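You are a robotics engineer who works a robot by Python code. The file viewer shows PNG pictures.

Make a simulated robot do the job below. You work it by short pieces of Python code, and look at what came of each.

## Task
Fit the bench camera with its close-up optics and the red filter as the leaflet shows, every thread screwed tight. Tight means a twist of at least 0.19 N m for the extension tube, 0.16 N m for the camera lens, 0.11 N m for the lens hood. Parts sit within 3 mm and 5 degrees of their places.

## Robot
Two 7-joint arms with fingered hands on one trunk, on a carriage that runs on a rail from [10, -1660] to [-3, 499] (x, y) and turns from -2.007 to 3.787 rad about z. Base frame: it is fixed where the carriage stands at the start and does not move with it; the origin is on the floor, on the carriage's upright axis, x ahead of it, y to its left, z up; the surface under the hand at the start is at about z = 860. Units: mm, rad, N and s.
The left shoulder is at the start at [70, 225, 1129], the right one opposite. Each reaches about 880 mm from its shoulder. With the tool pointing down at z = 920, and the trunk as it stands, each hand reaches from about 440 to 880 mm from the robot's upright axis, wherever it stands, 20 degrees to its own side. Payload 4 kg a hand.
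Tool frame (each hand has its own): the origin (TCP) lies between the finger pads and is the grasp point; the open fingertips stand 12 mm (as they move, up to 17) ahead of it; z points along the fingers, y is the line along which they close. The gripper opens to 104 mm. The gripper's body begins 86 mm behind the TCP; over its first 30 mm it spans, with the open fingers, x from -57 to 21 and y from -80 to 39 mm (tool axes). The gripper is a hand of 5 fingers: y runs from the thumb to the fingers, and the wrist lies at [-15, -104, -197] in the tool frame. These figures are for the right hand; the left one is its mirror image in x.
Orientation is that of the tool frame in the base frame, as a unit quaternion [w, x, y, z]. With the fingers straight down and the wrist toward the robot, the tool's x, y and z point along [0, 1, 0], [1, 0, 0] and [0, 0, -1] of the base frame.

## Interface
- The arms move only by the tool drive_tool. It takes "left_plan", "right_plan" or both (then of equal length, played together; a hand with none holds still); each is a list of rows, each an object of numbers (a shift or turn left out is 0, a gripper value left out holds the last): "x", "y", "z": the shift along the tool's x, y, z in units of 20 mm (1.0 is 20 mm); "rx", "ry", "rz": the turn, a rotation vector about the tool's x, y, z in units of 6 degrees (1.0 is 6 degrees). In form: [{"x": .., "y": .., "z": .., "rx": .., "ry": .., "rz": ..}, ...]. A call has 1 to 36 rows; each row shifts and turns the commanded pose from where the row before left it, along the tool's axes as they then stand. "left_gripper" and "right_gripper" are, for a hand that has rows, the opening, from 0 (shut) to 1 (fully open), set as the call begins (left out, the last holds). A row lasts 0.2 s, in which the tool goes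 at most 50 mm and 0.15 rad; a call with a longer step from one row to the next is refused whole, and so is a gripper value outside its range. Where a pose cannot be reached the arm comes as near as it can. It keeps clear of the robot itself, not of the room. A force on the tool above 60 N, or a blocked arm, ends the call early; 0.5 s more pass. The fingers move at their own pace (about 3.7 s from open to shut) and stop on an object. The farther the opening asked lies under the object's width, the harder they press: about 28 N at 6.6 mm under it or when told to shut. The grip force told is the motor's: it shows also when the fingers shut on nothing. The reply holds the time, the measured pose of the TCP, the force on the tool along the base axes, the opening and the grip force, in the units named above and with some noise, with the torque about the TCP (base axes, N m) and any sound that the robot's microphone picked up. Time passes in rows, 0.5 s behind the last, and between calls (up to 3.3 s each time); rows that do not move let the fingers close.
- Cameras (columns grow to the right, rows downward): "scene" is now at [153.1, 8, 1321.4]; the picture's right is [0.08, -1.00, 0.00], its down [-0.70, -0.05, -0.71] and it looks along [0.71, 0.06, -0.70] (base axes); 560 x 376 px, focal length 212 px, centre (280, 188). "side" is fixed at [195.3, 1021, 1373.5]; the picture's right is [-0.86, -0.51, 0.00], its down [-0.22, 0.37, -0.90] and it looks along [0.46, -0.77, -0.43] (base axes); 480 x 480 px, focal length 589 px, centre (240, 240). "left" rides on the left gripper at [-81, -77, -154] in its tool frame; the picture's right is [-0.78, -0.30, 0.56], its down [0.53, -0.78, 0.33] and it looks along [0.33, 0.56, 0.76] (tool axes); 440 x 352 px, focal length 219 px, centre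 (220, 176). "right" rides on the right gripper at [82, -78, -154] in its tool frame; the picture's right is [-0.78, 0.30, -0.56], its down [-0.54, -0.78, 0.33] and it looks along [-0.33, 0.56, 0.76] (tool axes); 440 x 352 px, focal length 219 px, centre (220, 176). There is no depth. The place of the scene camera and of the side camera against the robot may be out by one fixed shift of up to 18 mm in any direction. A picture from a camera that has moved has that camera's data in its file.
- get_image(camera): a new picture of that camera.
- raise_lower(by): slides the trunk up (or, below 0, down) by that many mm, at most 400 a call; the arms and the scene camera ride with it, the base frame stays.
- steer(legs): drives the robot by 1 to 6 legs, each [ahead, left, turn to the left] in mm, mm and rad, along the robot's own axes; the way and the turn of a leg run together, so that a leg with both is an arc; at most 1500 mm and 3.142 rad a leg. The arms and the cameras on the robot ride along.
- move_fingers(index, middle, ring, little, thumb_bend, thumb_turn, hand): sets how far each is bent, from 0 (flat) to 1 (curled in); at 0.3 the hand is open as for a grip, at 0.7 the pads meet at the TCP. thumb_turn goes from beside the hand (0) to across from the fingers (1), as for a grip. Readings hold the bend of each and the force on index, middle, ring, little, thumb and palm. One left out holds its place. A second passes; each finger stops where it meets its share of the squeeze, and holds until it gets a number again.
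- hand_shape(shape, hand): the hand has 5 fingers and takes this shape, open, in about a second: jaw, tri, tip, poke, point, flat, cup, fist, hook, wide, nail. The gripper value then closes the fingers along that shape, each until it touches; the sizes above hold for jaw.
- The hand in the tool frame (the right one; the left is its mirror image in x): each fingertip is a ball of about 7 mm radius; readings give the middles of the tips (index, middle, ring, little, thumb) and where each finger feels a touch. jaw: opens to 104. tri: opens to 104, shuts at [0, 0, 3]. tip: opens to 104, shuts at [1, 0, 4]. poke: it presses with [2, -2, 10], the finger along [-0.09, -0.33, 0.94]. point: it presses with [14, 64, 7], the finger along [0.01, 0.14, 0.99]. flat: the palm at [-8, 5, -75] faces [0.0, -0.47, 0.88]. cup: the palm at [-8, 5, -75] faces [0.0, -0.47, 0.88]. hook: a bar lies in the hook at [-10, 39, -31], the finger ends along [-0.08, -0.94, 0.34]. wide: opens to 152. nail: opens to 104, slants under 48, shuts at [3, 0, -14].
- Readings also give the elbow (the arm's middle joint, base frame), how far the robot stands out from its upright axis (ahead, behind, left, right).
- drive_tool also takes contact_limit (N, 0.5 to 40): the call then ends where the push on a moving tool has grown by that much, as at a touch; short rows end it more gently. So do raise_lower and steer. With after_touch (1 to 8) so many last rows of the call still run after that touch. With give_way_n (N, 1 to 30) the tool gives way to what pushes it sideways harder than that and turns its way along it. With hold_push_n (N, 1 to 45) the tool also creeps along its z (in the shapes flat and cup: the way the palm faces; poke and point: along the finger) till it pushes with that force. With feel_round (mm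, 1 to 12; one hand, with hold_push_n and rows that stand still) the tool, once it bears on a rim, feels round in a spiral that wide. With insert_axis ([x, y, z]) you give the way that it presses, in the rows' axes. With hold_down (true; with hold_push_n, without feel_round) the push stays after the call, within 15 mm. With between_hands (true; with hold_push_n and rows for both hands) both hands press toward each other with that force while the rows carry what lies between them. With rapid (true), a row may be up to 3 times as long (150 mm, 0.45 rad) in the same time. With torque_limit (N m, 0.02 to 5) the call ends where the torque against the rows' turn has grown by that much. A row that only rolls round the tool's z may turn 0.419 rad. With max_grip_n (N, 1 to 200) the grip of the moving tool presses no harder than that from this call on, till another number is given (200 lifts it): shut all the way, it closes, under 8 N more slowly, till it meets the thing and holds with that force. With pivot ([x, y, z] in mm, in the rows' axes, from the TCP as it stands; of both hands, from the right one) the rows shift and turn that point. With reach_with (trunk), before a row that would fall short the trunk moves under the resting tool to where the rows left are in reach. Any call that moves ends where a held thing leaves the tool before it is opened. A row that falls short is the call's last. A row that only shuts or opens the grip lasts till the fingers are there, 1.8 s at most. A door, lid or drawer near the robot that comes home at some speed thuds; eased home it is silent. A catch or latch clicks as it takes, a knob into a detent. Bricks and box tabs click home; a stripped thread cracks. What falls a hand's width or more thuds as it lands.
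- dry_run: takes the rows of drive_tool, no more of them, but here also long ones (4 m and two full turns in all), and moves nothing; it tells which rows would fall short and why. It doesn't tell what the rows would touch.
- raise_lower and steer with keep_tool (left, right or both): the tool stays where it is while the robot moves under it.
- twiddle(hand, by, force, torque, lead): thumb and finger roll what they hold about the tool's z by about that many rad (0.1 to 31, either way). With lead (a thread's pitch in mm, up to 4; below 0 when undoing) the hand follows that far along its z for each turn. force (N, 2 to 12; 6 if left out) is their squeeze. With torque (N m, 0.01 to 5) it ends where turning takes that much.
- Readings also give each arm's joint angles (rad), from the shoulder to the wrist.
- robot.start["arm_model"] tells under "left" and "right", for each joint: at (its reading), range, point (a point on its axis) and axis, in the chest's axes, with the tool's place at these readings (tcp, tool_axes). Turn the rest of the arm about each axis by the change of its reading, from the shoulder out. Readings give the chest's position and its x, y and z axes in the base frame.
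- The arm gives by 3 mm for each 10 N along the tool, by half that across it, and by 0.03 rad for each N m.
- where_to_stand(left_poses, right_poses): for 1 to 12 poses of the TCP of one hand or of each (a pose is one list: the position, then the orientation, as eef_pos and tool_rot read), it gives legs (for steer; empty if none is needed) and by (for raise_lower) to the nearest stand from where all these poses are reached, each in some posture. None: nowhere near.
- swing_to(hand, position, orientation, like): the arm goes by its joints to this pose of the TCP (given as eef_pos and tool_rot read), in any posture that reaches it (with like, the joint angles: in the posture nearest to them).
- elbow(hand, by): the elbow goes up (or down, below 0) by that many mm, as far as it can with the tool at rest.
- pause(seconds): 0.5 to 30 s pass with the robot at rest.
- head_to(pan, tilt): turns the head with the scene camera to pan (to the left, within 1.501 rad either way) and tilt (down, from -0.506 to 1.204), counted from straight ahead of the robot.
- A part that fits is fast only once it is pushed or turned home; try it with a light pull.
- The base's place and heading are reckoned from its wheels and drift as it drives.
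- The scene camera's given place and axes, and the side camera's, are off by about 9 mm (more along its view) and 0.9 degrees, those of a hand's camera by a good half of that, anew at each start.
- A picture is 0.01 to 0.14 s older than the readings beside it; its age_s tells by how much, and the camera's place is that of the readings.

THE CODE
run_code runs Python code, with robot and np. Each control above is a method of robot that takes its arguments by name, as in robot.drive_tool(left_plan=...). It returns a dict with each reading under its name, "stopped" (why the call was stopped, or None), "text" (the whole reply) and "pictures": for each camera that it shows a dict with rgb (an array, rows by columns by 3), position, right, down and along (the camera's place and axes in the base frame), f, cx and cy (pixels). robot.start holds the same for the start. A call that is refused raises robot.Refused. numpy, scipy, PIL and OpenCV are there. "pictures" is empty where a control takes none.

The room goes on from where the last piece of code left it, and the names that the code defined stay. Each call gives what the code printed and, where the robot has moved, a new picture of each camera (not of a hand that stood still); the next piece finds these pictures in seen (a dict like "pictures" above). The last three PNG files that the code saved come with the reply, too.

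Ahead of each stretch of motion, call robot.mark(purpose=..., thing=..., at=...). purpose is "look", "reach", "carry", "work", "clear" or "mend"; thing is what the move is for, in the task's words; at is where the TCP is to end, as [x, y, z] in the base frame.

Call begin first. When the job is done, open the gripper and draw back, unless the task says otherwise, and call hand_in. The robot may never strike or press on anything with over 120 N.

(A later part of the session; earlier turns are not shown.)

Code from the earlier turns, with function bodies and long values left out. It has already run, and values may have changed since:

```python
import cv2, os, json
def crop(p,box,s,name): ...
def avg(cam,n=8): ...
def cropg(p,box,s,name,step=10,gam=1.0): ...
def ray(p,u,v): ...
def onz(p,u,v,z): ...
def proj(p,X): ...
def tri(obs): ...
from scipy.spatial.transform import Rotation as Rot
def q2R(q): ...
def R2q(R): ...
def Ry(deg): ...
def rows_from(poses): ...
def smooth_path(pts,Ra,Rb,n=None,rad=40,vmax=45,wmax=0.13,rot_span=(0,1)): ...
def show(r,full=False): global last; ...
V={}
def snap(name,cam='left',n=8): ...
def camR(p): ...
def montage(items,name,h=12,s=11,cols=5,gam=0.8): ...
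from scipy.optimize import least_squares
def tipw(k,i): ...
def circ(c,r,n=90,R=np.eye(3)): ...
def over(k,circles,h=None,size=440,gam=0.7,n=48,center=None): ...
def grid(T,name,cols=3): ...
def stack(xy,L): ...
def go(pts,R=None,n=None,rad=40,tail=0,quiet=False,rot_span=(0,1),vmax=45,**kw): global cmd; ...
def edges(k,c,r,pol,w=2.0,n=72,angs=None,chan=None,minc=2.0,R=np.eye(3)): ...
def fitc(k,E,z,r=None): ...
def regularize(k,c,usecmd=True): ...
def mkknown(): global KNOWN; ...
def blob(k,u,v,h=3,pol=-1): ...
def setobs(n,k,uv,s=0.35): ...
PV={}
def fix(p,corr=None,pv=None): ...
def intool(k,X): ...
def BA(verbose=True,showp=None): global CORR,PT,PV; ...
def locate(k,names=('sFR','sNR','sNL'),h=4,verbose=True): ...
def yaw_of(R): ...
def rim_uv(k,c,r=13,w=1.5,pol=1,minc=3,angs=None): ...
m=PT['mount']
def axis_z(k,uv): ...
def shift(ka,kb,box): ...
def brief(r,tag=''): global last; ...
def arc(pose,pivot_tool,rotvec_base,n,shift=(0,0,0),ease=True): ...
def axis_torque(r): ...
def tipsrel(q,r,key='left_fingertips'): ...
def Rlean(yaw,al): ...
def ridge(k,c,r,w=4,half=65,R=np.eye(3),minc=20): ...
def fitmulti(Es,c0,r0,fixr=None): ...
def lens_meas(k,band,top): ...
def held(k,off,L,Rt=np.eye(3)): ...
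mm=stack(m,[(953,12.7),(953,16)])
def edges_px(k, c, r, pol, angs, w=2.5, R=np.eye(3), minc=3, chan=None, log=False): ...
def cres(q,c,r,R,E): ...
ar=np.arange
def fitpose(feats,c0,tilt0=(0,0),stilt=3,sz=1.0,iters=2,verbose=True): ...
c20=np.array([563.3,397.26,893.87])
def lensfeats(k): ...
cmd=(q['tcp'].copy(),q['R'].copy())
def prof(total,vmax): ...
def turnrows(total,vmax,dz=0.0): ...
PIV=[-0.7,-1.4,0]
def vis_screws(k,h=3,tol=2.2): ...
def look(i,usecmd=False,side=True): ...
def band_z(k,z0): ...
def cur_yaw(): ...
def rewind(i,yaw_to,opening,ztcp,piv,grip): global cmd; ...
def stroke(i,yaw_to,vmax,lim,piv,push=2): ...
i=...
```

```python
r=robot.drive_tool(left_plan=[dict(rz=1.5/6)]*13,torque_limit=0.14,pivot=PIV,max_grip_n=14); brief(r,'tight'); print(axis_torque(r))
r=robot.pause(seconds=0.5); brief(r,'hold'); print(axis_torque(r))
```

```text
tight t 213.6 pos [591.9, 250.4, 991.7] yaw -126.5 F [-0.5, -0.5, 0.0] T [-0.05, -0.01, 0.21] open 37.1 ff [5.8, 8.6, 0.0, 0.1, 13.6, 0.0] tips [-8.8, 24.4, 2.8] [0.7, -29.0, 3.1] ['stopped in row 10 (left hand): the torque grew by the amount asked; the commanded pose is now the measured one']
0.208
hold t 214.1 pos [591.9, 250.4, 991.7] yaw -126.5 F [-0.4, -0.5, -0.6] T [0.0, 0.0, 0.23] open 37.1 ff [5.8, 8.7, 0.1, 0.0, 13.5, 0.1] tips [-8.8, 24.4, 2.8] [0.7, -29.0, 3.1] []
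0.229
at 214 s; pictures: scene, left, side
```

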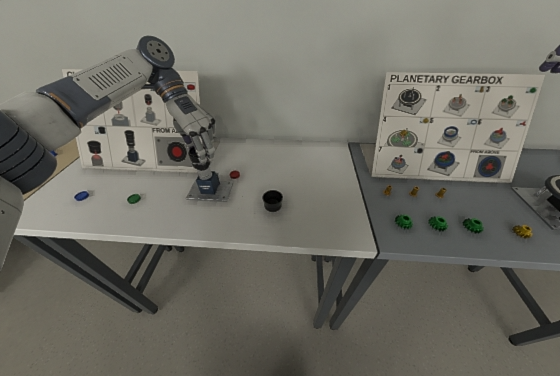

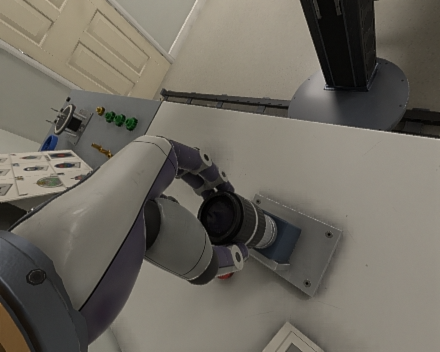

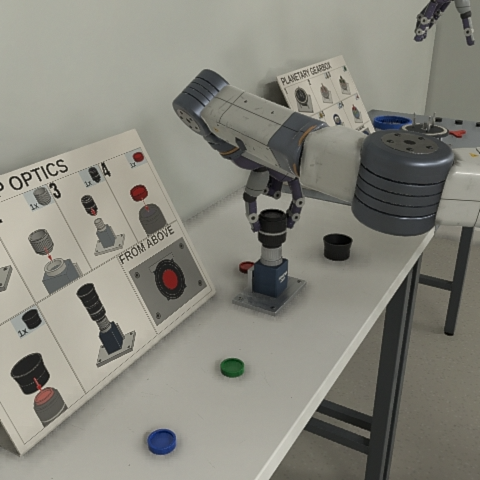

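```python
def boxlines(x0,x1,y0,y1,z0,z1):
    c=[(x0,y0),(x1,y0),(x1,y1),(x0,y1)];L=[]
    for i in range(4):
        a,b=c[i],c[(i+1)%4]; L+=[((*a,z1),(*b,z1)),((*a,z0),(*a,z1))]
    return L
def overl(k,L,size=660,gam=.7):
    q=fix(V[k]); al=proj(q,np.array(L).reshape(-1,3)); mm_=(al.min(0)+al.max(0))/2; h=int((al.max(0)-al.min(0)).max()/2*1.4+2)
    box=(int(mm_[0])-h,int(mm_[1])-h,int(mm_[0])+h,int(mm_[1])+h); s=(size+.01)/(2*h); im=cropg(q,box,s,None,gam=gam)
    for a,b in ((al-box[:2])*s).astype(int).reshape(-1,2,2): cv2.line(im,tuple(map(int,a)),tuple(map(int,b)),(255,0,0),1)
    return im
L=boxlines(m[0]-22,m[0]+22,m[1]-22,m[1]+22,873,923)+boxlines(m[0]+24,m[0]+31,m[1]-20,m[1]+20,869,908)
grid([overl(k,L) for k in('L22','L5','D30','L20')],'a.png',cols=2)
rd=PT['red']
def trap(n,a,b,ramp=3):
    w=np.zeros(n); k=b-a; w[a:b]=np.minimum(1,np.minimum(np.arange(1,k+1),np.arange(k,0,-1))/(ramp+1)); return np.r_[0,np.cumsum(w)]/w.sum()
q=look(31); cmd=(q['tcp'].copy(),q['R'].copy()); y0=yaw_of(q['R'])
out=(rd-m)[:2]/np.linalg.norm((rd-m)[:2]); print(np.linalg.norm((rd-m)[:2]),np.degrees(np.arctan2(out[1],out[0])))
def path_to_filter(c0):
    n=36; ur=trap(n,1,26,2); uu=trap(n,0,7,2); ut=trap(n,5,26,5); ud=trap(n,22,36,5); ub=trap(n,29,36,3); P_=[]
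    dR=Rot.from_matrix(c0[1]@Ry(y0).T).as_rotvec()
    for i in range(n+1):
        xy=c0[0][:2]+(rd[:2]+14*out-c0[0][:2])*ut[i]-11*out*ub[i]; z=c0[0][2]+(1040-c0[0][2])*uu[i]+(903-1040)*ud[i]
        P_.append((np.r_[xy,z],Rot.from_rotvec(dR*(1-ur[i])).as_matrix()@Ry(y0+(55-y0)*ur[i])))
    return P_
P1=path_to_filter(cmd)
print(robot.dry_run(left_plan=rows_from(P1))['text'])
print([(p_[0].round(0).tolist(),round(yaw_of(p_[1]))) for p_ in P1[::3]])
```

```text
L31 T [592.65 250.44 991.58] cam/read/cmd [[0.8, 0.0, -0.1], [-0.8, -0.0, 0.1]] [[-0.33, 0.41, 138.34], [-0.47, 0.57, 138.53]]
('sNL', 'sFL')
locate L31 [-0.76  0.35  0.26  0.01  0.   -0.02] [ 0.29 -0.02 -0.24 -0.01] tcp [591.89 250.78 991.84] mount in tool [-2.23 -1.75 60.94]
94.44580122953825 -36.34284460058727
every row is in reach
left fingertips at the last pose, as now bent (base frame): [[691.0, 210.0, 899.0], [677.0, 219.0, 899.0], [647.0, 206.0, 969.0], [636.0, 212.0, 974.0], [653.0, 171.0, 900.0]]
[([592.0, 251.0, 992.0], -127), ([592.0, 251.0, 1011.0], -119), ([593.0, 250.0, 1037.0], -95), ([601.0, 244.0, 1040.0], -71), ([616.0, 233.0, 1040.0], -48), ([633.0, 222.0, 1040.0], -24), ([649.0, 210.0, 1040.0], 0), ([665.0, 198.0, 1040.0], 23), ([676.0, 191.0, 1032.0], 47), ([679.0, 189.0, 1002.0], 55), ([678.0, 189.0, 956.0], 55), ([673.0, 193.0, 918.0], 55), ([670.0, 195.0, 903.0], 55)]
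at 214 s; pictures: scene, side, a.png
```

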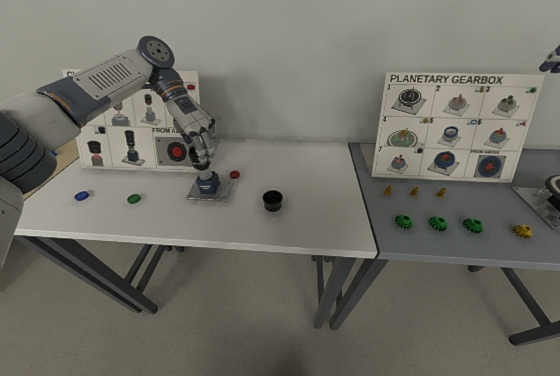

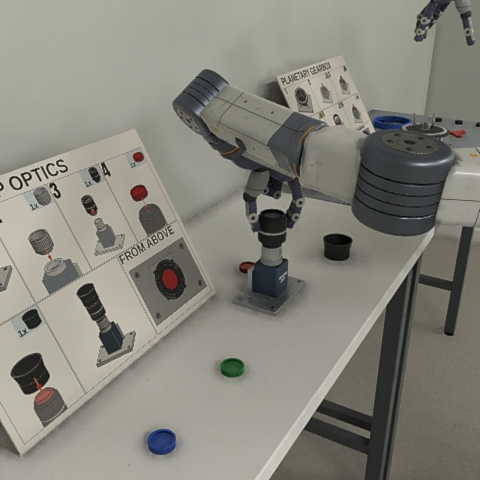

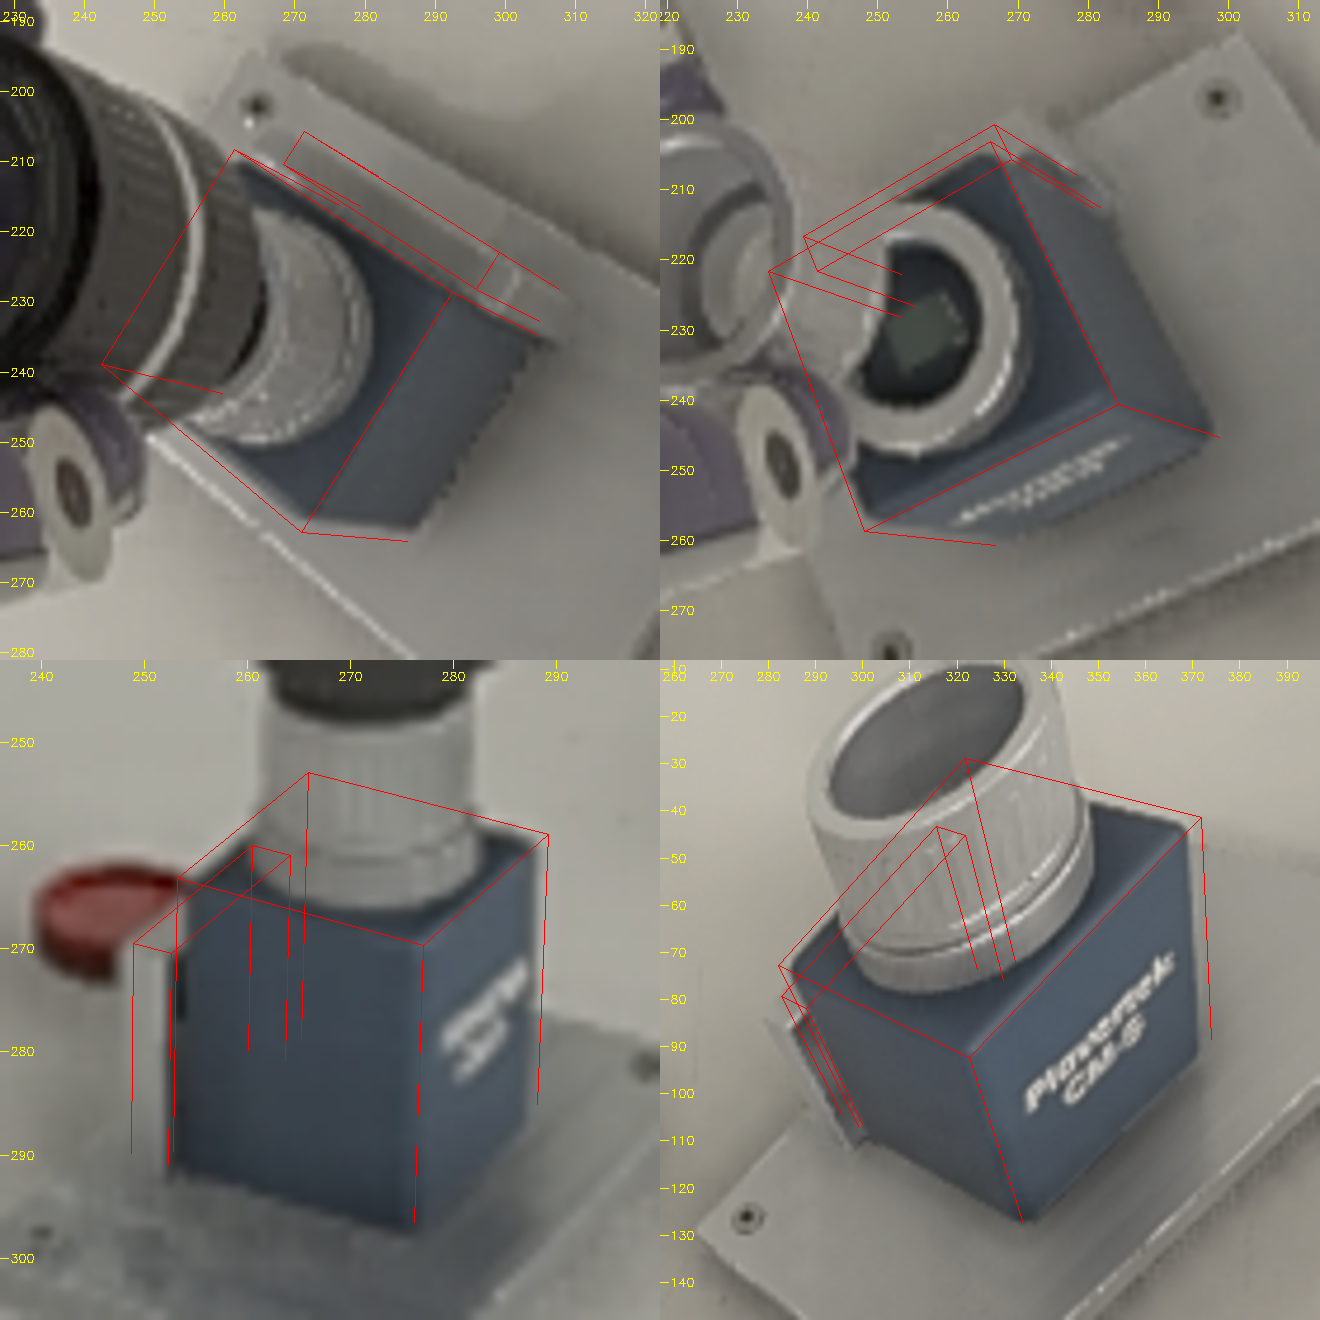

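```python
robot.mark(purpose='clear',thing='camera lens',at=[592.0,251.0,1040.0])
r=robot.drive_tool(left_plan=[dict(x=0.0)],left_gripper=0.57); brief(r,'open')
q=look(32); cmd=(q['tcp'].copy(),q['R'].copy()); y0=yaw_of(q['R']); print(band_z('D32',982))
P1=path_to_filter(cmd)
robot.mark(purpose='reach',thing='red filter',at=[float(rd[0]),float(rd[1]),873.0])
r=robot.drive_tool(left_plan=rows_from(P1)); cmd=P1[-1]; brief(r); print(cmd[0],r['left_elbow'])
q=look(33,True); snap('S33','scene')
rm=stack(rd,[(868.9,16),(860.9,16)])
grid([over('L33',rm,size=660,gam=.7),over('D33',rm+mm,size=660,gam=.7,h=50)],'a.png',cols=2)
```

```text
open t 215.5 pos [591.9, 250.4, 991.7] yaw -126.8 F [0.1, 0.7, -0.2] T [0.0, -0.01, -0.01] open 59.5 ff [0.1, 0.1, 0.0, 0.0, 0.0, 0.0] tips [-9.0, 37.2, 4.0] [-0.5, -37.8, 2.9] []
L32 T [591.79 250.89 991.3 ] cam/read/cmd [[-0.1, 0.5, -0.4], [0.1, -0.5, 0.4]] [[0.13, 0.02, -0.39], [0.02, -0.07, -0.24]]
('sNL', 'sFL')
locate L32 [-0.07 -0.12  0.42  0.   -0.01 -0.03] [ 0.29 -0.01 -0.32 -0.  ] tcp [591.72 250.77 991.72] mount in tool [-2.09 -1.77 60.83]
(np.float64(981.81), 23, np.float64(0.02))
 t 223.0 pos [669.9, 196.0, 903.3] yaw 55.1 F [-0.3, 0.4, -0.1] T [0.0, 0.03, -0.01] open 59.5 ff [0.0, 0.0, 0.0, 0.0, 0.1, 0.0] tips [-9.0, 37.2, 4.0] [-0.5, -37.8, 2.9] []
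[669.8  195.29 903.  ] [384.5, 343.4, 1189.5]
L33 T [669.61 195.64 903.57] cam/read/cmd [[-0.5, -0.0, 0.8], [0.3, 0.4, -0.3], [0.2, -0.4, -0.6]] [[-0.16, -0.14, -0.05], [-0.25, -0.04, 0.09]]
('sNR',)
locate L33 [-0.65  0.87  1.03  0.    0.01 -0.01] [-0.06 -0.  ] tcp [668.96 196.51 904.6 ] mount in tool [ 95.98   1.72 -26.46]
at 223 s; pictures: scene, left, side, a.png
```

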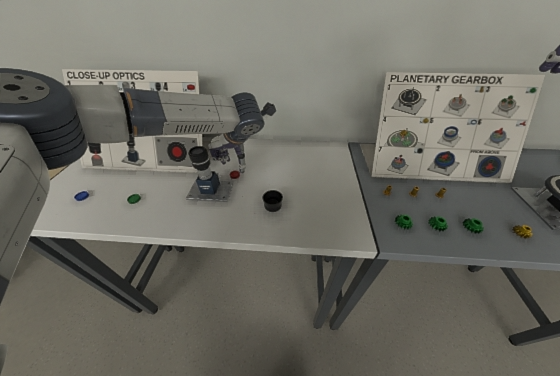

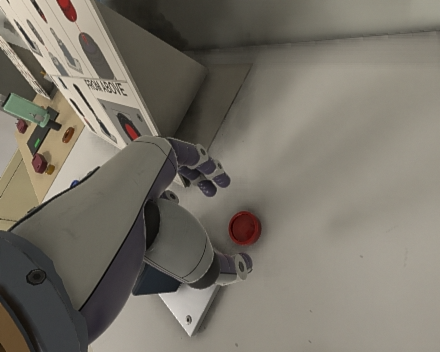

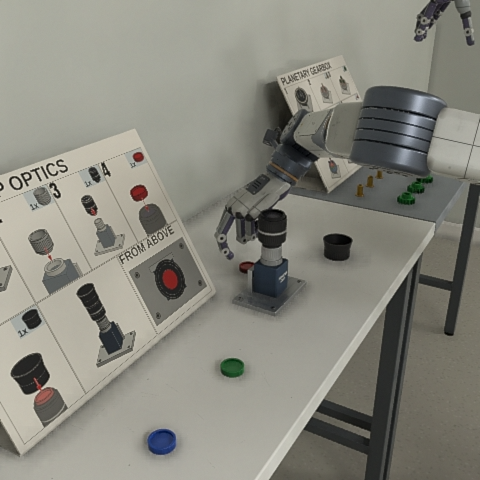

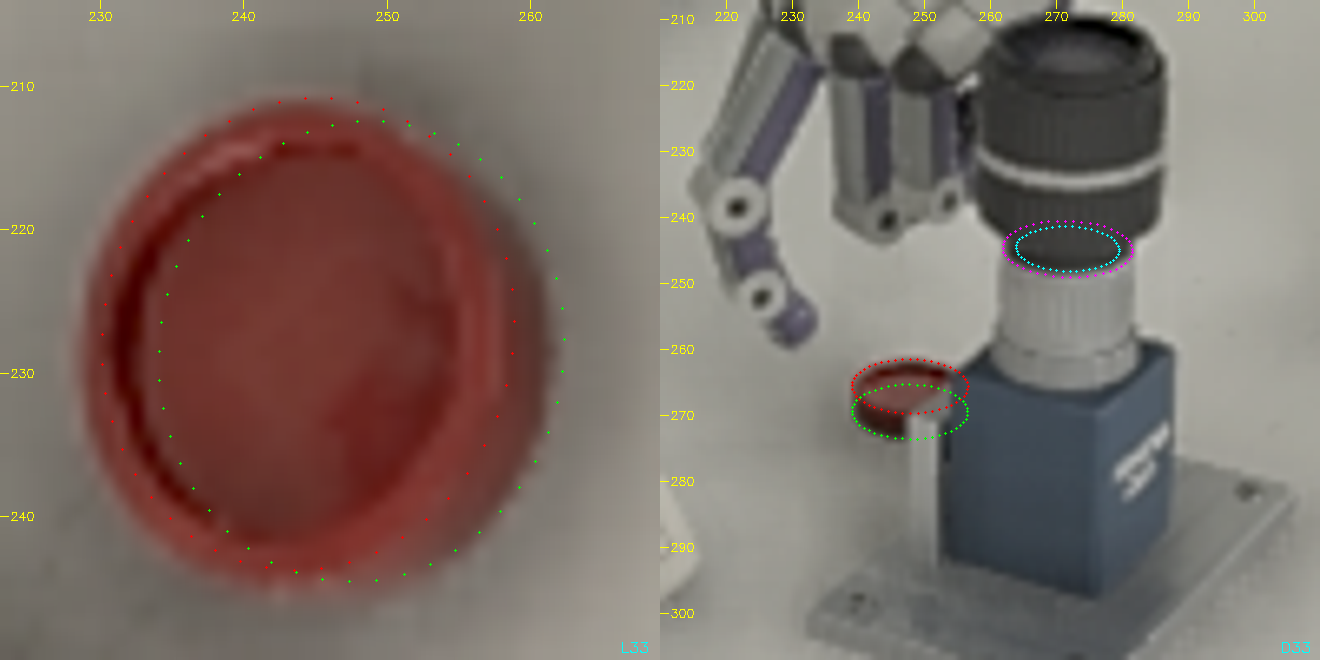

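```python
def fit_filter(k,c0,r=16.0,h=8.0,verbose=True,far=ar(100,261,5),near=ar(-80,81,5),chan=(0,.5,.5)):
    qq=fix(V[k]); c=np.array(c0,float)
    for it in range(3):
        Et=edges_px(k,c+[0,0,h/2],r,1,far,chan=chan); Eb=edges_px(k,c-[0,0,h/2],r,1,near,chan=chan)
        f=lambda d: np.r_[cres(qq,c+[d[0],d[1],h/2+d[3]/2],r+d[2],np.eye(3),Et),cres(qq,c+[d[0],d[1],-h/2-d[3]/2],r+d[2],np.eye(3),Eb),d[2]*.3,d[3]*.3]
        s=least_squares(f,np.zeros(4),loss='soft_l1',f_scale=.2); c[:2]+=s.x[:2]
    if verbose: print(k,'filter',c,'r,h',r+s.x[2],h+s.x[3],len(Et),len(Eb),np.median(np.abs(s.fun)).round(2),'tool',intool(k,c) if k[0]=='L' else '')
    return c
PV.pop('L33',None)
for k in('L5','L6','L22','L24'): fit_filter(k,rd)
cf=fit_filter('L33',rd)
q=fix(V['L33']); cmd=(q['tcp'].copy(),q['R'].copy())
offF=np.array([-0.3,-1.3,0]); Rn=Ry(55)
r=go([np.array([cf[0],cf[1],878.0])-Rn@offF],R=Rn,n=6,left_gripper=0.46)
snap('L34'); regularize('L34',cmd); V['L34']['name']='L34'; cf2=fit_filter('L34',cf,near=ar(-60,81,5))
d=intool('L34',cf2)-offF; print(d)
if np.abs(d[:2]).max()<2:
    r=robot.drive_tool(left_plan=[dict(x=d[0]/20,y=d[1]/20,z=1/20)]+[dict(z=0.9/20)]*9,contact_limit=2.5); brief(r); print(r.get('left_touch'))
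    snap('L35'); regularize('L35',cmd,False); V['L35']['name']='L35'; cf3=fit_filter('L35',cf,near=ar(-60,81,5)); snap('D35','side')
    grid([over('L35',rm,size=660,gam=.7,h=45),over('D35',rm+mm,size=660,gam=.7,h=50)],'a.png',cols=2)
```

```text
L5 filter [667.18 197.21 864.88] r,h 16.11600165690365 8.973300799418634 33 33 0.1 tool [-54.95  75.87 122.28]
L6 filter [666.88 197.34 864.88] r,h 16.0770738374154 9.02000390080861 33 33 0.08 tool [-56.52  75.03  88.55]
L22 filter [667.44 197.58 864.88] r,h 16.407001860152075 2.1405839177417363 33 33 0.11 tool [-93.16 -11.29 144.  ]
L24 filter [667.27 197.29 864.88] r,h 16.172809185951884 7.536822557012712 33 33 0.18 tool [-94.62 -12.03 129.3 ]
L33 filter [666.95 196.36 864.88] r,h 16.013182902949993 9.343653427796195 33 33 0.09 tool [ 2.68 -0.89 38.68]
clock: 224.7
left_eef_pos: [667.4, 197.1, 877.9]
left_tool_rot: [0.001, 0.3, 0.954, -0.001]
left_contact_force: [-0.6, -0.2, -0.1]
left_torque: [0.03, -0.01, 0.03]
left_opening: 47.5
left_grasp_force: 0.1
left_bend: [0.52, 0.51, 0.95, 0.96, 0.52, 1.0]
left_finger forces: [0.0, 0.0, 0.0, 0.0, 0.0, 0.1]
left_fingertips: [[-8.3, 30.4, 3.2], [8.7, 30.7, 3.4], [24.8, -6.6, -55.7], [35.6, -7.9, -60.9], [-0.1, -30.8, 3.0]]
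left_joint angles: [1.752, 0.403, -2.033, 1.363, 1.204, -1.452, 1.984]
left joints allow a turn about the tool's z of: [2.967, -1.222]
chest position: [-0.8, 0.4, 1127.4]
stopped None cmd [667.4 197.6 878. ] err [-0.  -0.5 -0.1]
L34 T [667.05 197.66 877.93] cam/read/cmd [[-0.8, 0.6, -0.0], [0.4, -0.6, -0.0], [0.4, -0.1, 0.1]] [[-0.13, -0.18, -0.19], [-0.14, -0.07, 0.09]]
L34 filter [666.67 196.82 864.88] r,h 16.029102112618887 9.56831067761567 33 29 0.12 tool [-0.14 -0.89 13.05]
[ 0.16  0.41 13.05]
 t 227.2 pos [668.3, 198.6, 871.8] yaw 55.1 F [0.0, 0.3, -0.2] T [-0.03, 0.0, 0.02] open 48.6 ff [0.2, 0.1, 0.0, 0.0, 0.1, 0.0] tips [-8.3, 30.4, 3.2] [-0.1, -31.9, 2.9] ["stopped in row 10 (left hand): the force on the tool changed by as much as was asked; the commanded pose now lies on the row's line, as far along as the tool got"]
None
L35 T [667.7  198.38 871.75] cam/read/cmd [[-0.6, -0.2, -0.1], [0.6, 0.2, 0.1]] [[-0.15, -0.01, -0.13], [-0.03, -0.11, 0.09]]
L35 filter [667.05 196.67 864.88] r,h 15.730684627371485 9.725531573248368 33 29 0.23 tool [-0.44 -1.77  6.87]
at 227 s; pictures: scene, left, side, a.png
```

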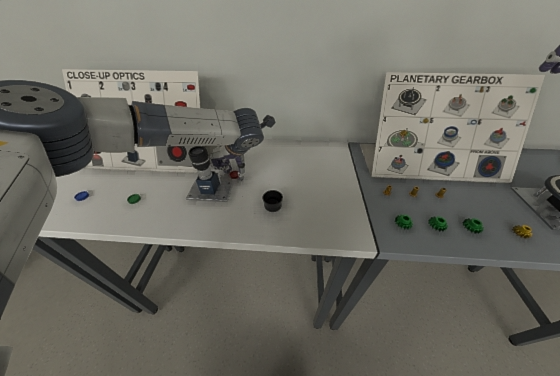

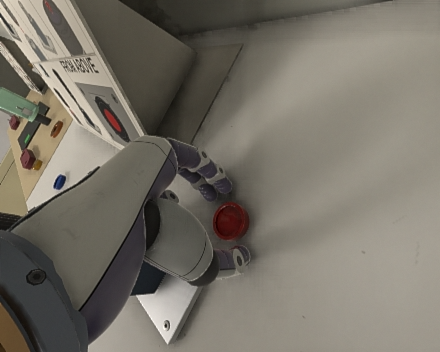

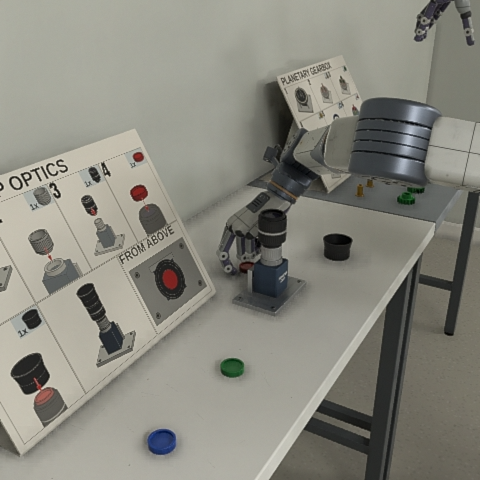

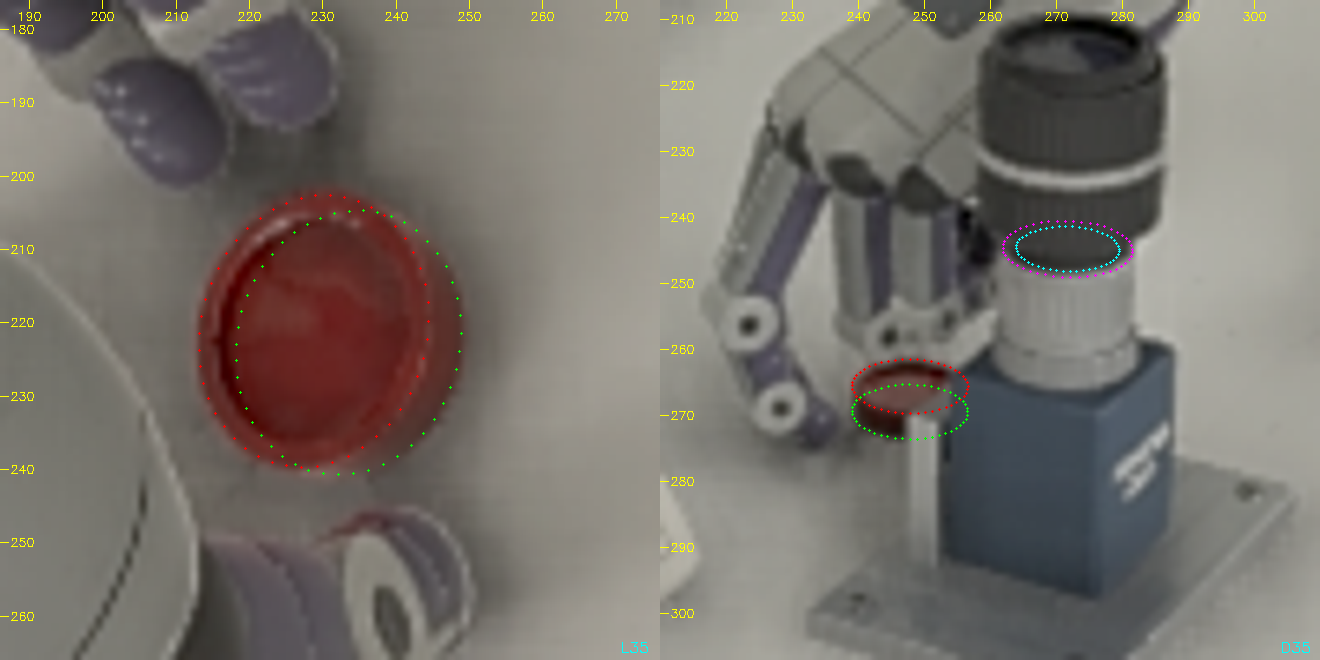

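```python
r=robot.drive_tool(left_plan=[dict(x=0.0)]*5,left_gripper=0.0,max_grip_n=5); brief(r,'grip'); print(r.get('left_touch'),r['left_fingertips'])
snap('L36'); regularize('L36',cmd,False); V['L36']['name']='L36'; snap('D36','side')
grid([over('L36',rm,size=660,gam=.7,h=35),over('D36',rm,size=660,gam=.7,h=25)],'a.png',cols=2)
```

```text
grip t 229.5 pos [668.4, 198.7, 872.0] yaw 55.1 F [0.6, -0.6, 1.1] T [0.01, 0.06, 0.01] open 27.3 ff [3.1, 1.3, 0.0, 0.1, 4.6, 0.0] tips [-8.8, 18.9, 3.9] [0.2, -23.2, 2.6] []
[[-5.6, 14.0, 4.2], [6.2, 13.6, 4.3], None, None, [0.6, -17.4, 5.4]] [[-8.8, 18.9, 3.9], [8.9, 19.7, 3.6], [24.8, -5.4, -61.2], [35.4, -7.0, -66.7], [0.2, -23.2, 2.6]]
L36 T [667.81 198.39 871.89] cam/read/cmd [[-0.6, -0.3, -0.1], [0.6, 0.3, 0.1]] [[-0.18, 0.01, -0.14], [-0.14, -0.07, 0.09]]
at 230 s; pictures: scene, left, side, a.png
```

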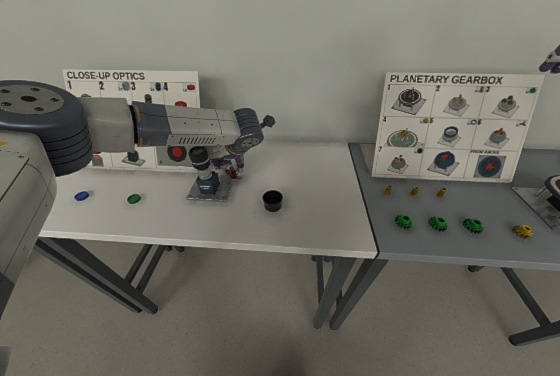

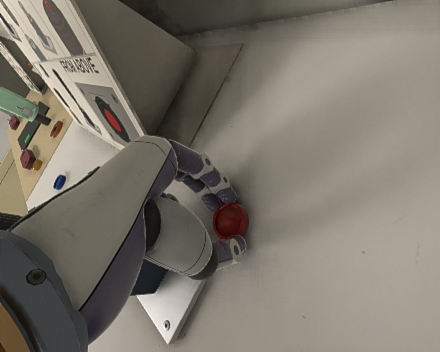

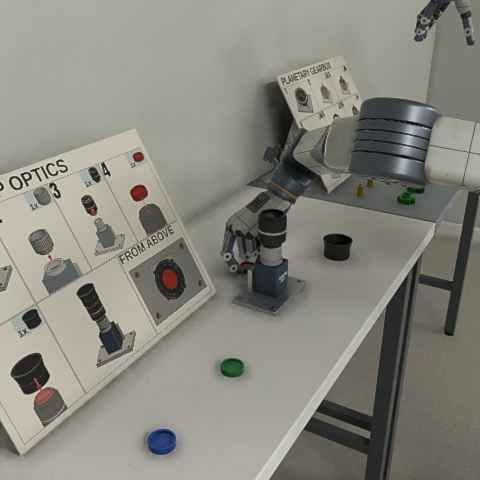

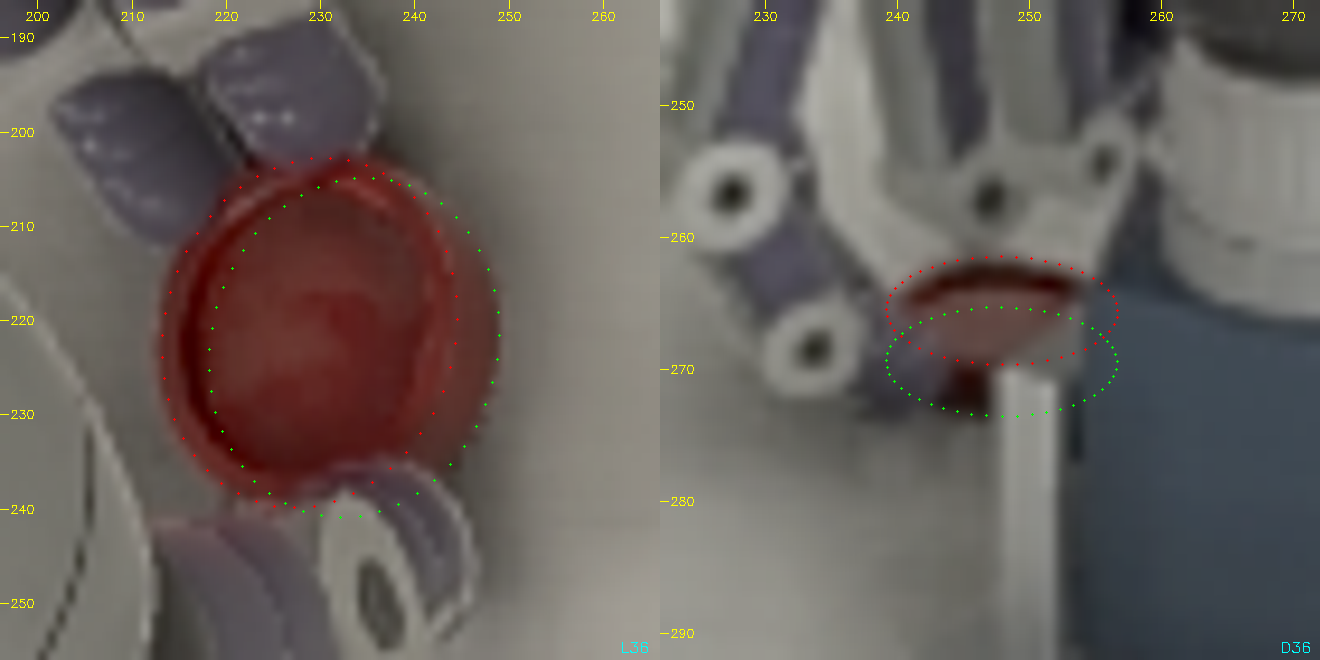

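```python
robot.mark(purpose='carry',thing='red filter',at=[591.5,254.3,1016.0])
q=fix(V['L36']); cmd=(q['tcp'].copy(),q['R'].copy())
r=go([cmd[0]+[2*out[0],2*out[1],18]],n=4)
snap('L37'); regularize('L37',cmd,True); V['L37']['name']='L37'; snap('D37','side')
hh=held('L37',[-0.2,-1.5,7.0],[(-4.5,16),(4.5,16)])
grid([over('L37',hh,size=660,gam=.7,h=35),over('D37',hh,size=660,gam=.7,h=25)],'a.png',cols=2)
```

```text
clock: 230.6
left_eef_pos: [669.4, 196.7, 888.1]
left_tool_rot: [0.001, 0.3, 0.954, -0.001]
left_contact_force: [1.4, -0.8, -0.2]
left_torque: [0.02, -0.04, -0.02]
left_opening: 27.2
left_grasp_force: 3.2
left_bend: [0.61, 0.61, 0.99, 1.0, 0.58, 1.0]
left_finger forces: [2.8, 1.3, 0.1, 0.1, 3.8, 0.0]
left_fingertips: [[-8.8, 18.9, 3.9], [8.9, 19.7, 3.6], [24.8, -5.4, -61.2], [35.4, -7.0, -66.7], [0.2, -23.2, 2.6]]
left_touch: [[-6.2, 14.6, 4.4], [6.1, 14.8, 3.9], -, -, [-0.6, -16.8, 3.7]]
left_joint angles: [1.763, 0.403, -2.014, 1.356, 1.211, -1.47, 1.965]
left joints allow a turn about the tool's z of: [2.967, -1.222]
chest position: [-0.8, 0.5, 1127.4]
stopped None cmd [669.4 197.2 889.9] err [-0.  -0.5 -1.8]
L37 T [669.24 196.93 889.15] cam/read/cmd [[-0.3, -0.1, 0.3], [0.2, -0.2, -1.0], [0.2, 0.3, 0.7]] [[-0.03, -0.01, -0.16], [0.02, -0.04, 0.11]]
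at 231 s; pictures: scene, left, side, a.png
```

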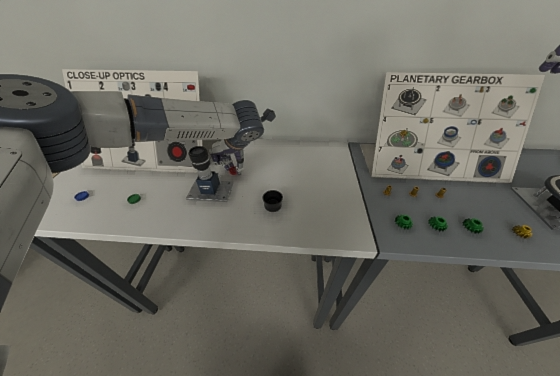

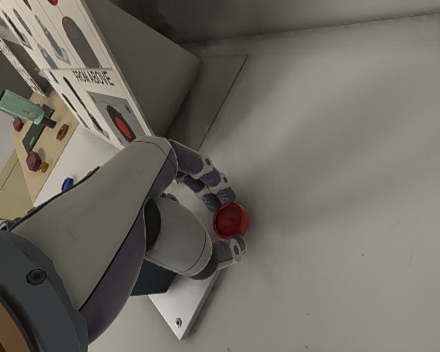

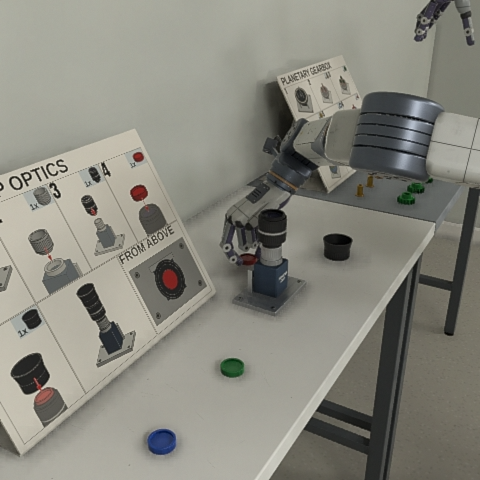

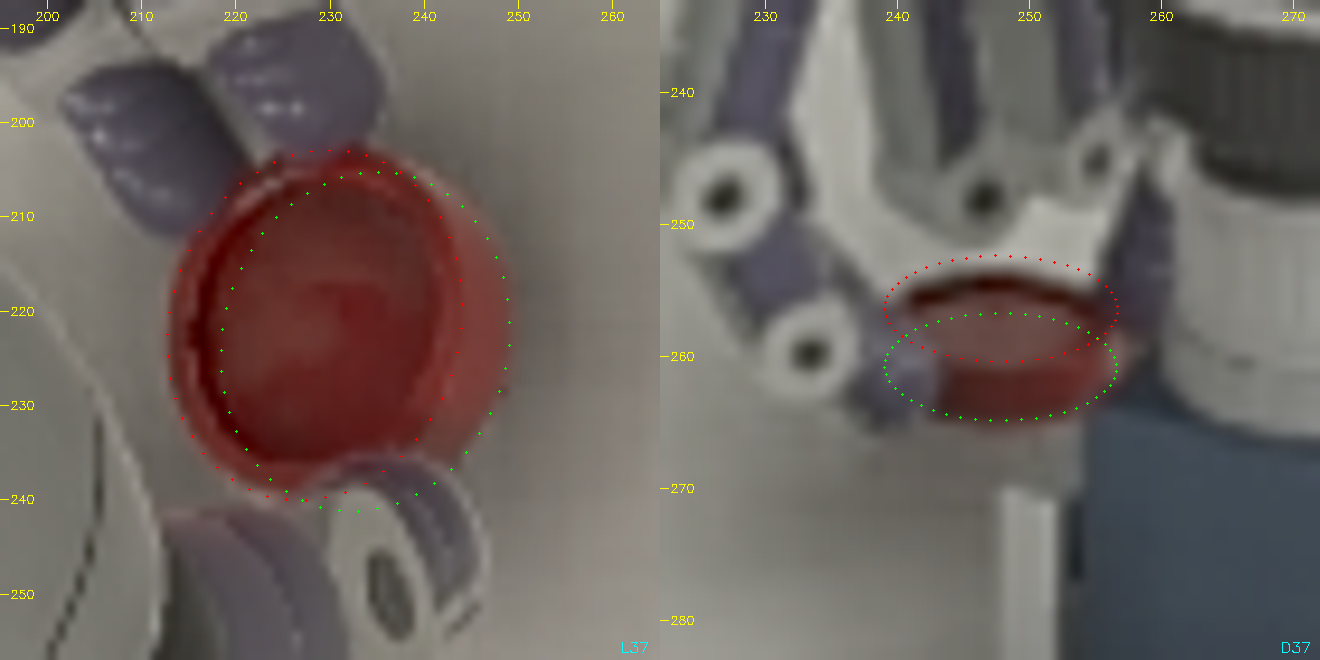

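```python
q=fix(V['L37']); cmd=(q['tcp'].copy(),q['R'].copy())
offF=np.array([-0.2,-1.5,0]); Rn=Ry(15); tg=np.array([m[0],m[1],1028.0])-Rn@offF
r=go([np.r_[cmd[0][:2]+10*out,1050],tg+[0,0,22],tg],R=Rn,rad=30,n=20,rot_span=(0.5,0.97))
q=look(38,True); snap('S38','scene')
hh=held('L38',[-0.2,-1.5,7.0],[(-4.5,16),(4.5,16)]); zl=981.8; ll=stack(m,[(zl+23.1,17),(zl,23.1)])
grid([over('L38',hh+ll,size=660,gam=.5),over('D38',hh+ll,size=660,gam=.5),over('S38',hh+ll,size=660,gam=.5)],'a.png',cols=2)
```

```text
clock: 235.0
left_eef_pos: [593.1, 252.4, 1029.0]
left_tool_rot: [-0.003, 0.608, 0.794, 0.001]
left_contact_force: [-0.1, 0.0, -0.7]
left_torque: [0.0, 0.0, -0.01]
left_opening: 24.5
left_grasp_force: 4.6
left_bend: [0.61, 0.61, 1.0, 1.0, 0.59, 1.0]
left_finger forces: [2.7, 1.7, 0.0, 0.0, 4.6, 0.0]
left_fingertips: [[-10.5, 17.6, 4.0], [8.0, 19.6, 3.5], [24.6, -5.2, -62.7], [36.6, -5.7, -68.9], [1.4, -23.2, 2.6]]
left_touch: [[-8.0, 14.1, 4.2], [6.3, 13.7, 3.3], -, -, [0.7, -16.6, 4.0]]
left_joint angles: [2.054, 0.892, -1.897, 1.847, 1.264, -1.318, 1.251]
left joints allow a turn about the tool's z of: [2.793, -2.443]
chest position: [-0.8, 0.4, 1127.1]
stopped None cmd [ 592.7  253.6 1028. ] err [ 0.4 -1.2  1. ]
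L38 T [ 592.92  252.54 1028.55] cam/read/cmd [[0.0, -0.9, 0.1], [0.2, -0.1, 0.4], [-0.2, 1.1, -0.6]] [[0.31, 0.11, -0.06], [0.3, 0.2, 0.11]]
('sNR', 'sNL', 'sFR')
locate L38 [-0.5   0.3   0.41  0.01  0.01  0.01] [ 0.01 -0.12 -0.11  0.15  0.06  0.02] tcp [ 592.41  252.83 1028.97] mount in tool [ 0.07 -0.92 98.09]
at 235 s; pictures: scene, left, side, a.png
```

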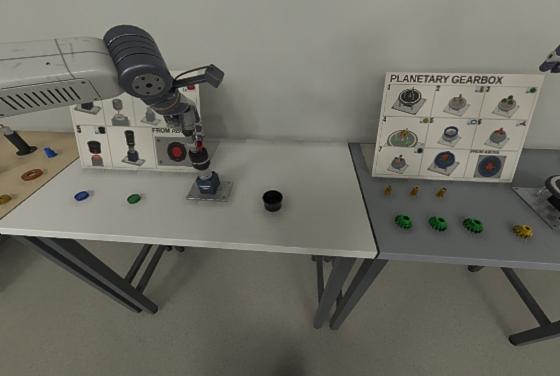

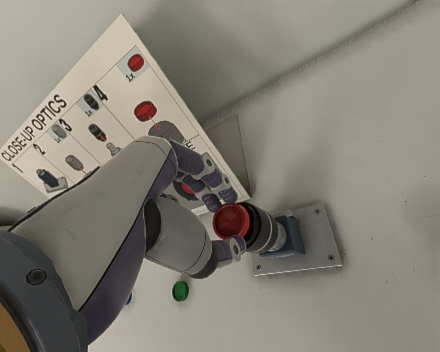

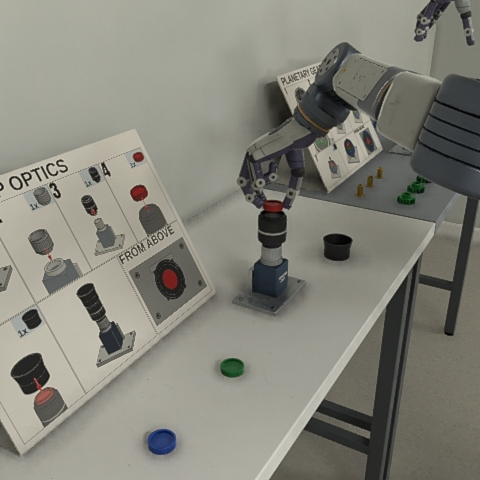

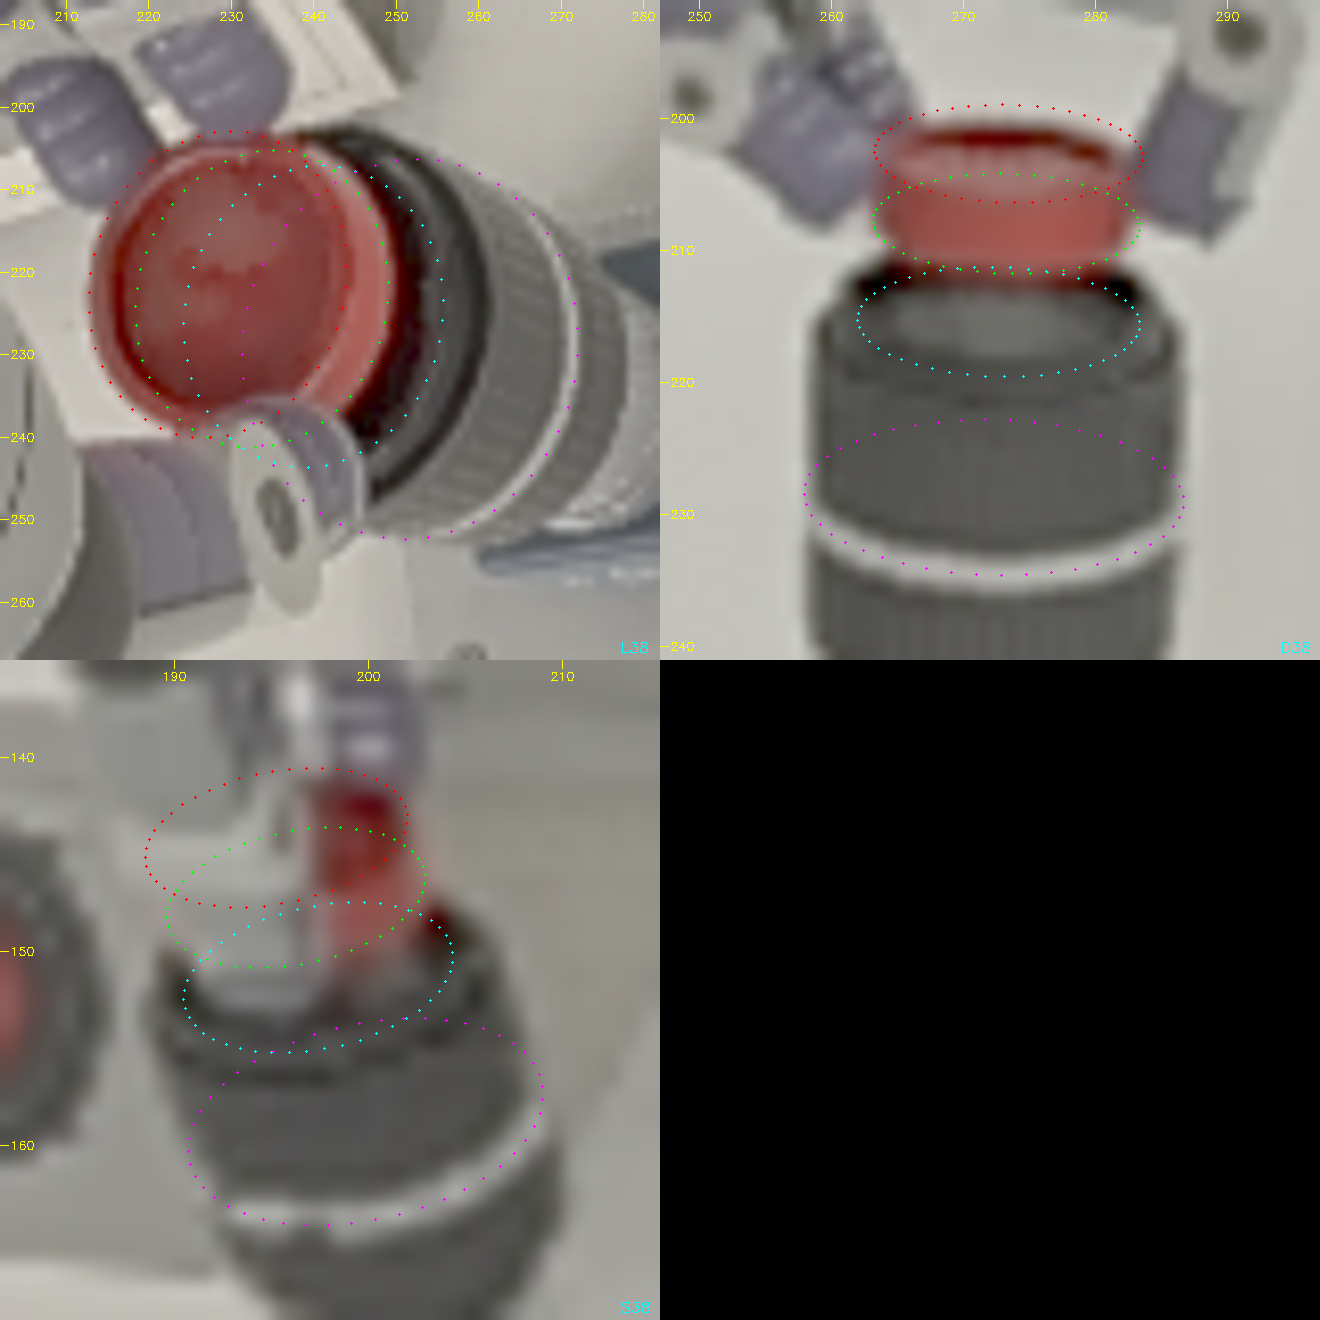

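```python
def fitpose2(feats,c0,stilt=3,sz=2.0,iters=3,verbose=True,w0=2.5):
    x=np.r_[c0,0,0].astype(float); Q={f[0]:fix(V[f[0]]) for f in feats}
    Rt=lambda x: Rot.from_rotvec(np.radians([x[3],x[4],0])).as_matrix()
    for it in range(iters):
        Es=[edges_px(k,x[:3]+Rt(x)@[0,0,z],r,pol,an,R=Rt(x),w=w0 if it==0 else 1.6,chan=ch) for k,z,r,pol,an,ch in feats]
        def f(d,split=False):
            y=x+d; o=[cres(Q[k],y[:3]+Rt(y)@[0,0,z],r,Rt(y),E)/(0.3 if k[0]=='L' else 0.4) for (k,z,r,pol,an,ch),E in zip(feats,Es)]
            if split: return o
            return np.r_[np.concatenate(o),y[3:]/stilt,(y[2]-c0[2])/sz]
        s=least_squares(f,np.zeros(5),loss='soft_l1',f_scale=1); o=f(s.x,True); x=x+s.x
    if verbose: print('pose',x.round(2),[(ft[0],ft[1],len(e),round(float(np.median(e)*(0.3 if ft[0][0]=='L' else 0.4)),2) if len(e) else None) for ft,e in zip(feats,o)])
    return x[:3],Rt(x)
RG=(-1,.5,.5); GB=(0,.5,.5)
def ffL(k,ch): return [(k,4.5,16,1,ar(130,271,5),ch),(k,-4.5,16,1,ar(-25,86,5),ch)]
def ffD(k,ch): return [(k,4.5,16,1,ar(130,231,7),ch),(k,-4.5,16,1,ar(-80,81,7),ch)]
for ch in(RG,):
    c_,R_=fitpose2(ffL('L35',ch),cf3,sz=.1); print(intool('L35',c_))
    c_,R_=fitpose2(ffL('L37',ch)+ffD('D37',ch),V['L37']['tcp']+V['L37']['R']@[0,-1.2,7.5]); print(intool('L37',c_))
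    c_,R_=fitpose2(ffL('L38',ch)+ffD('D38',ch),q['tcp']+q['R']@[0,-1.2,7.5]); print(intool('L38',c_))
cF,RF=c_,R_
c_,R_=fitpose([('L38',0.07,23.12,0,ar(-45,71,4)),('L38',22.28,22.78,1,ar(-25,61,4)),('L38',-18.77,22.65,1,ar(-45,61,4)),('D38',0,23.1,0,ar(-65,66,5))],np.array([m[0],m[1],zl]),stilt=0.05)
print('lens axis in tool at top',intool('L38',c_+[0,0,25]))
hh=[(cF+RF@[0,0,z],16,RF) for z in(4.5,-4.5)]; ll=stack(m,[(zl+25,16.5),(zl+25,20.4)])
grid([over('L38',hh+ll,size=660,gam=.5),over('D38',hh+ll,size=660,gam=.5),over('L20',stack(c20,[(893.9+25,16.5),(893.9+25,20.4),(893.9+20.5,16.5)]),size=660,gam=.4),over('D35',ll,size=660,gam=.4)],'a.png',cols=2)
```

```text
pose [667.17 197.02 864.9    0.69   0.2 ] [('L35', 4.5, 29, 0.01), ('L35', -4.5, 23, 0.07)]
[-0.34 -1.41  6.85]
pose [668.88 196.75 880.48   4.41   1.89] [('L37', 4.5, 29, 0.01), ('L37', -4.5, 23, -0.01), ('D37', 4.5, 15, -0.31), ('D37', -4.5, 15, -0.15)]
[ 0.21 -0.33  8.67]
pose [ 591.26  252.3  1020.77    5.74   -2.31] [('L38', 4.5, 29, 0.22), ('L38', -4.5, 23, 0.17), ('D38', 4.5, 15, -0.13), ('D38', -4.5, 23, 0.07)]
[-0.25 -1.25  8.19]
pose [591.42 253.54 982.03  -0.     0.01] [('L38', 0.07, 26, 0.02), ('L38', 22.28, 22, -0.05), ('L38', -18.77, 26, 0.01), ('D38', 0, 26, 0.0)]
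lens axis in tool at top [ 0.84 -0.75 21.94]
at 235 s; pictures: a.png
```

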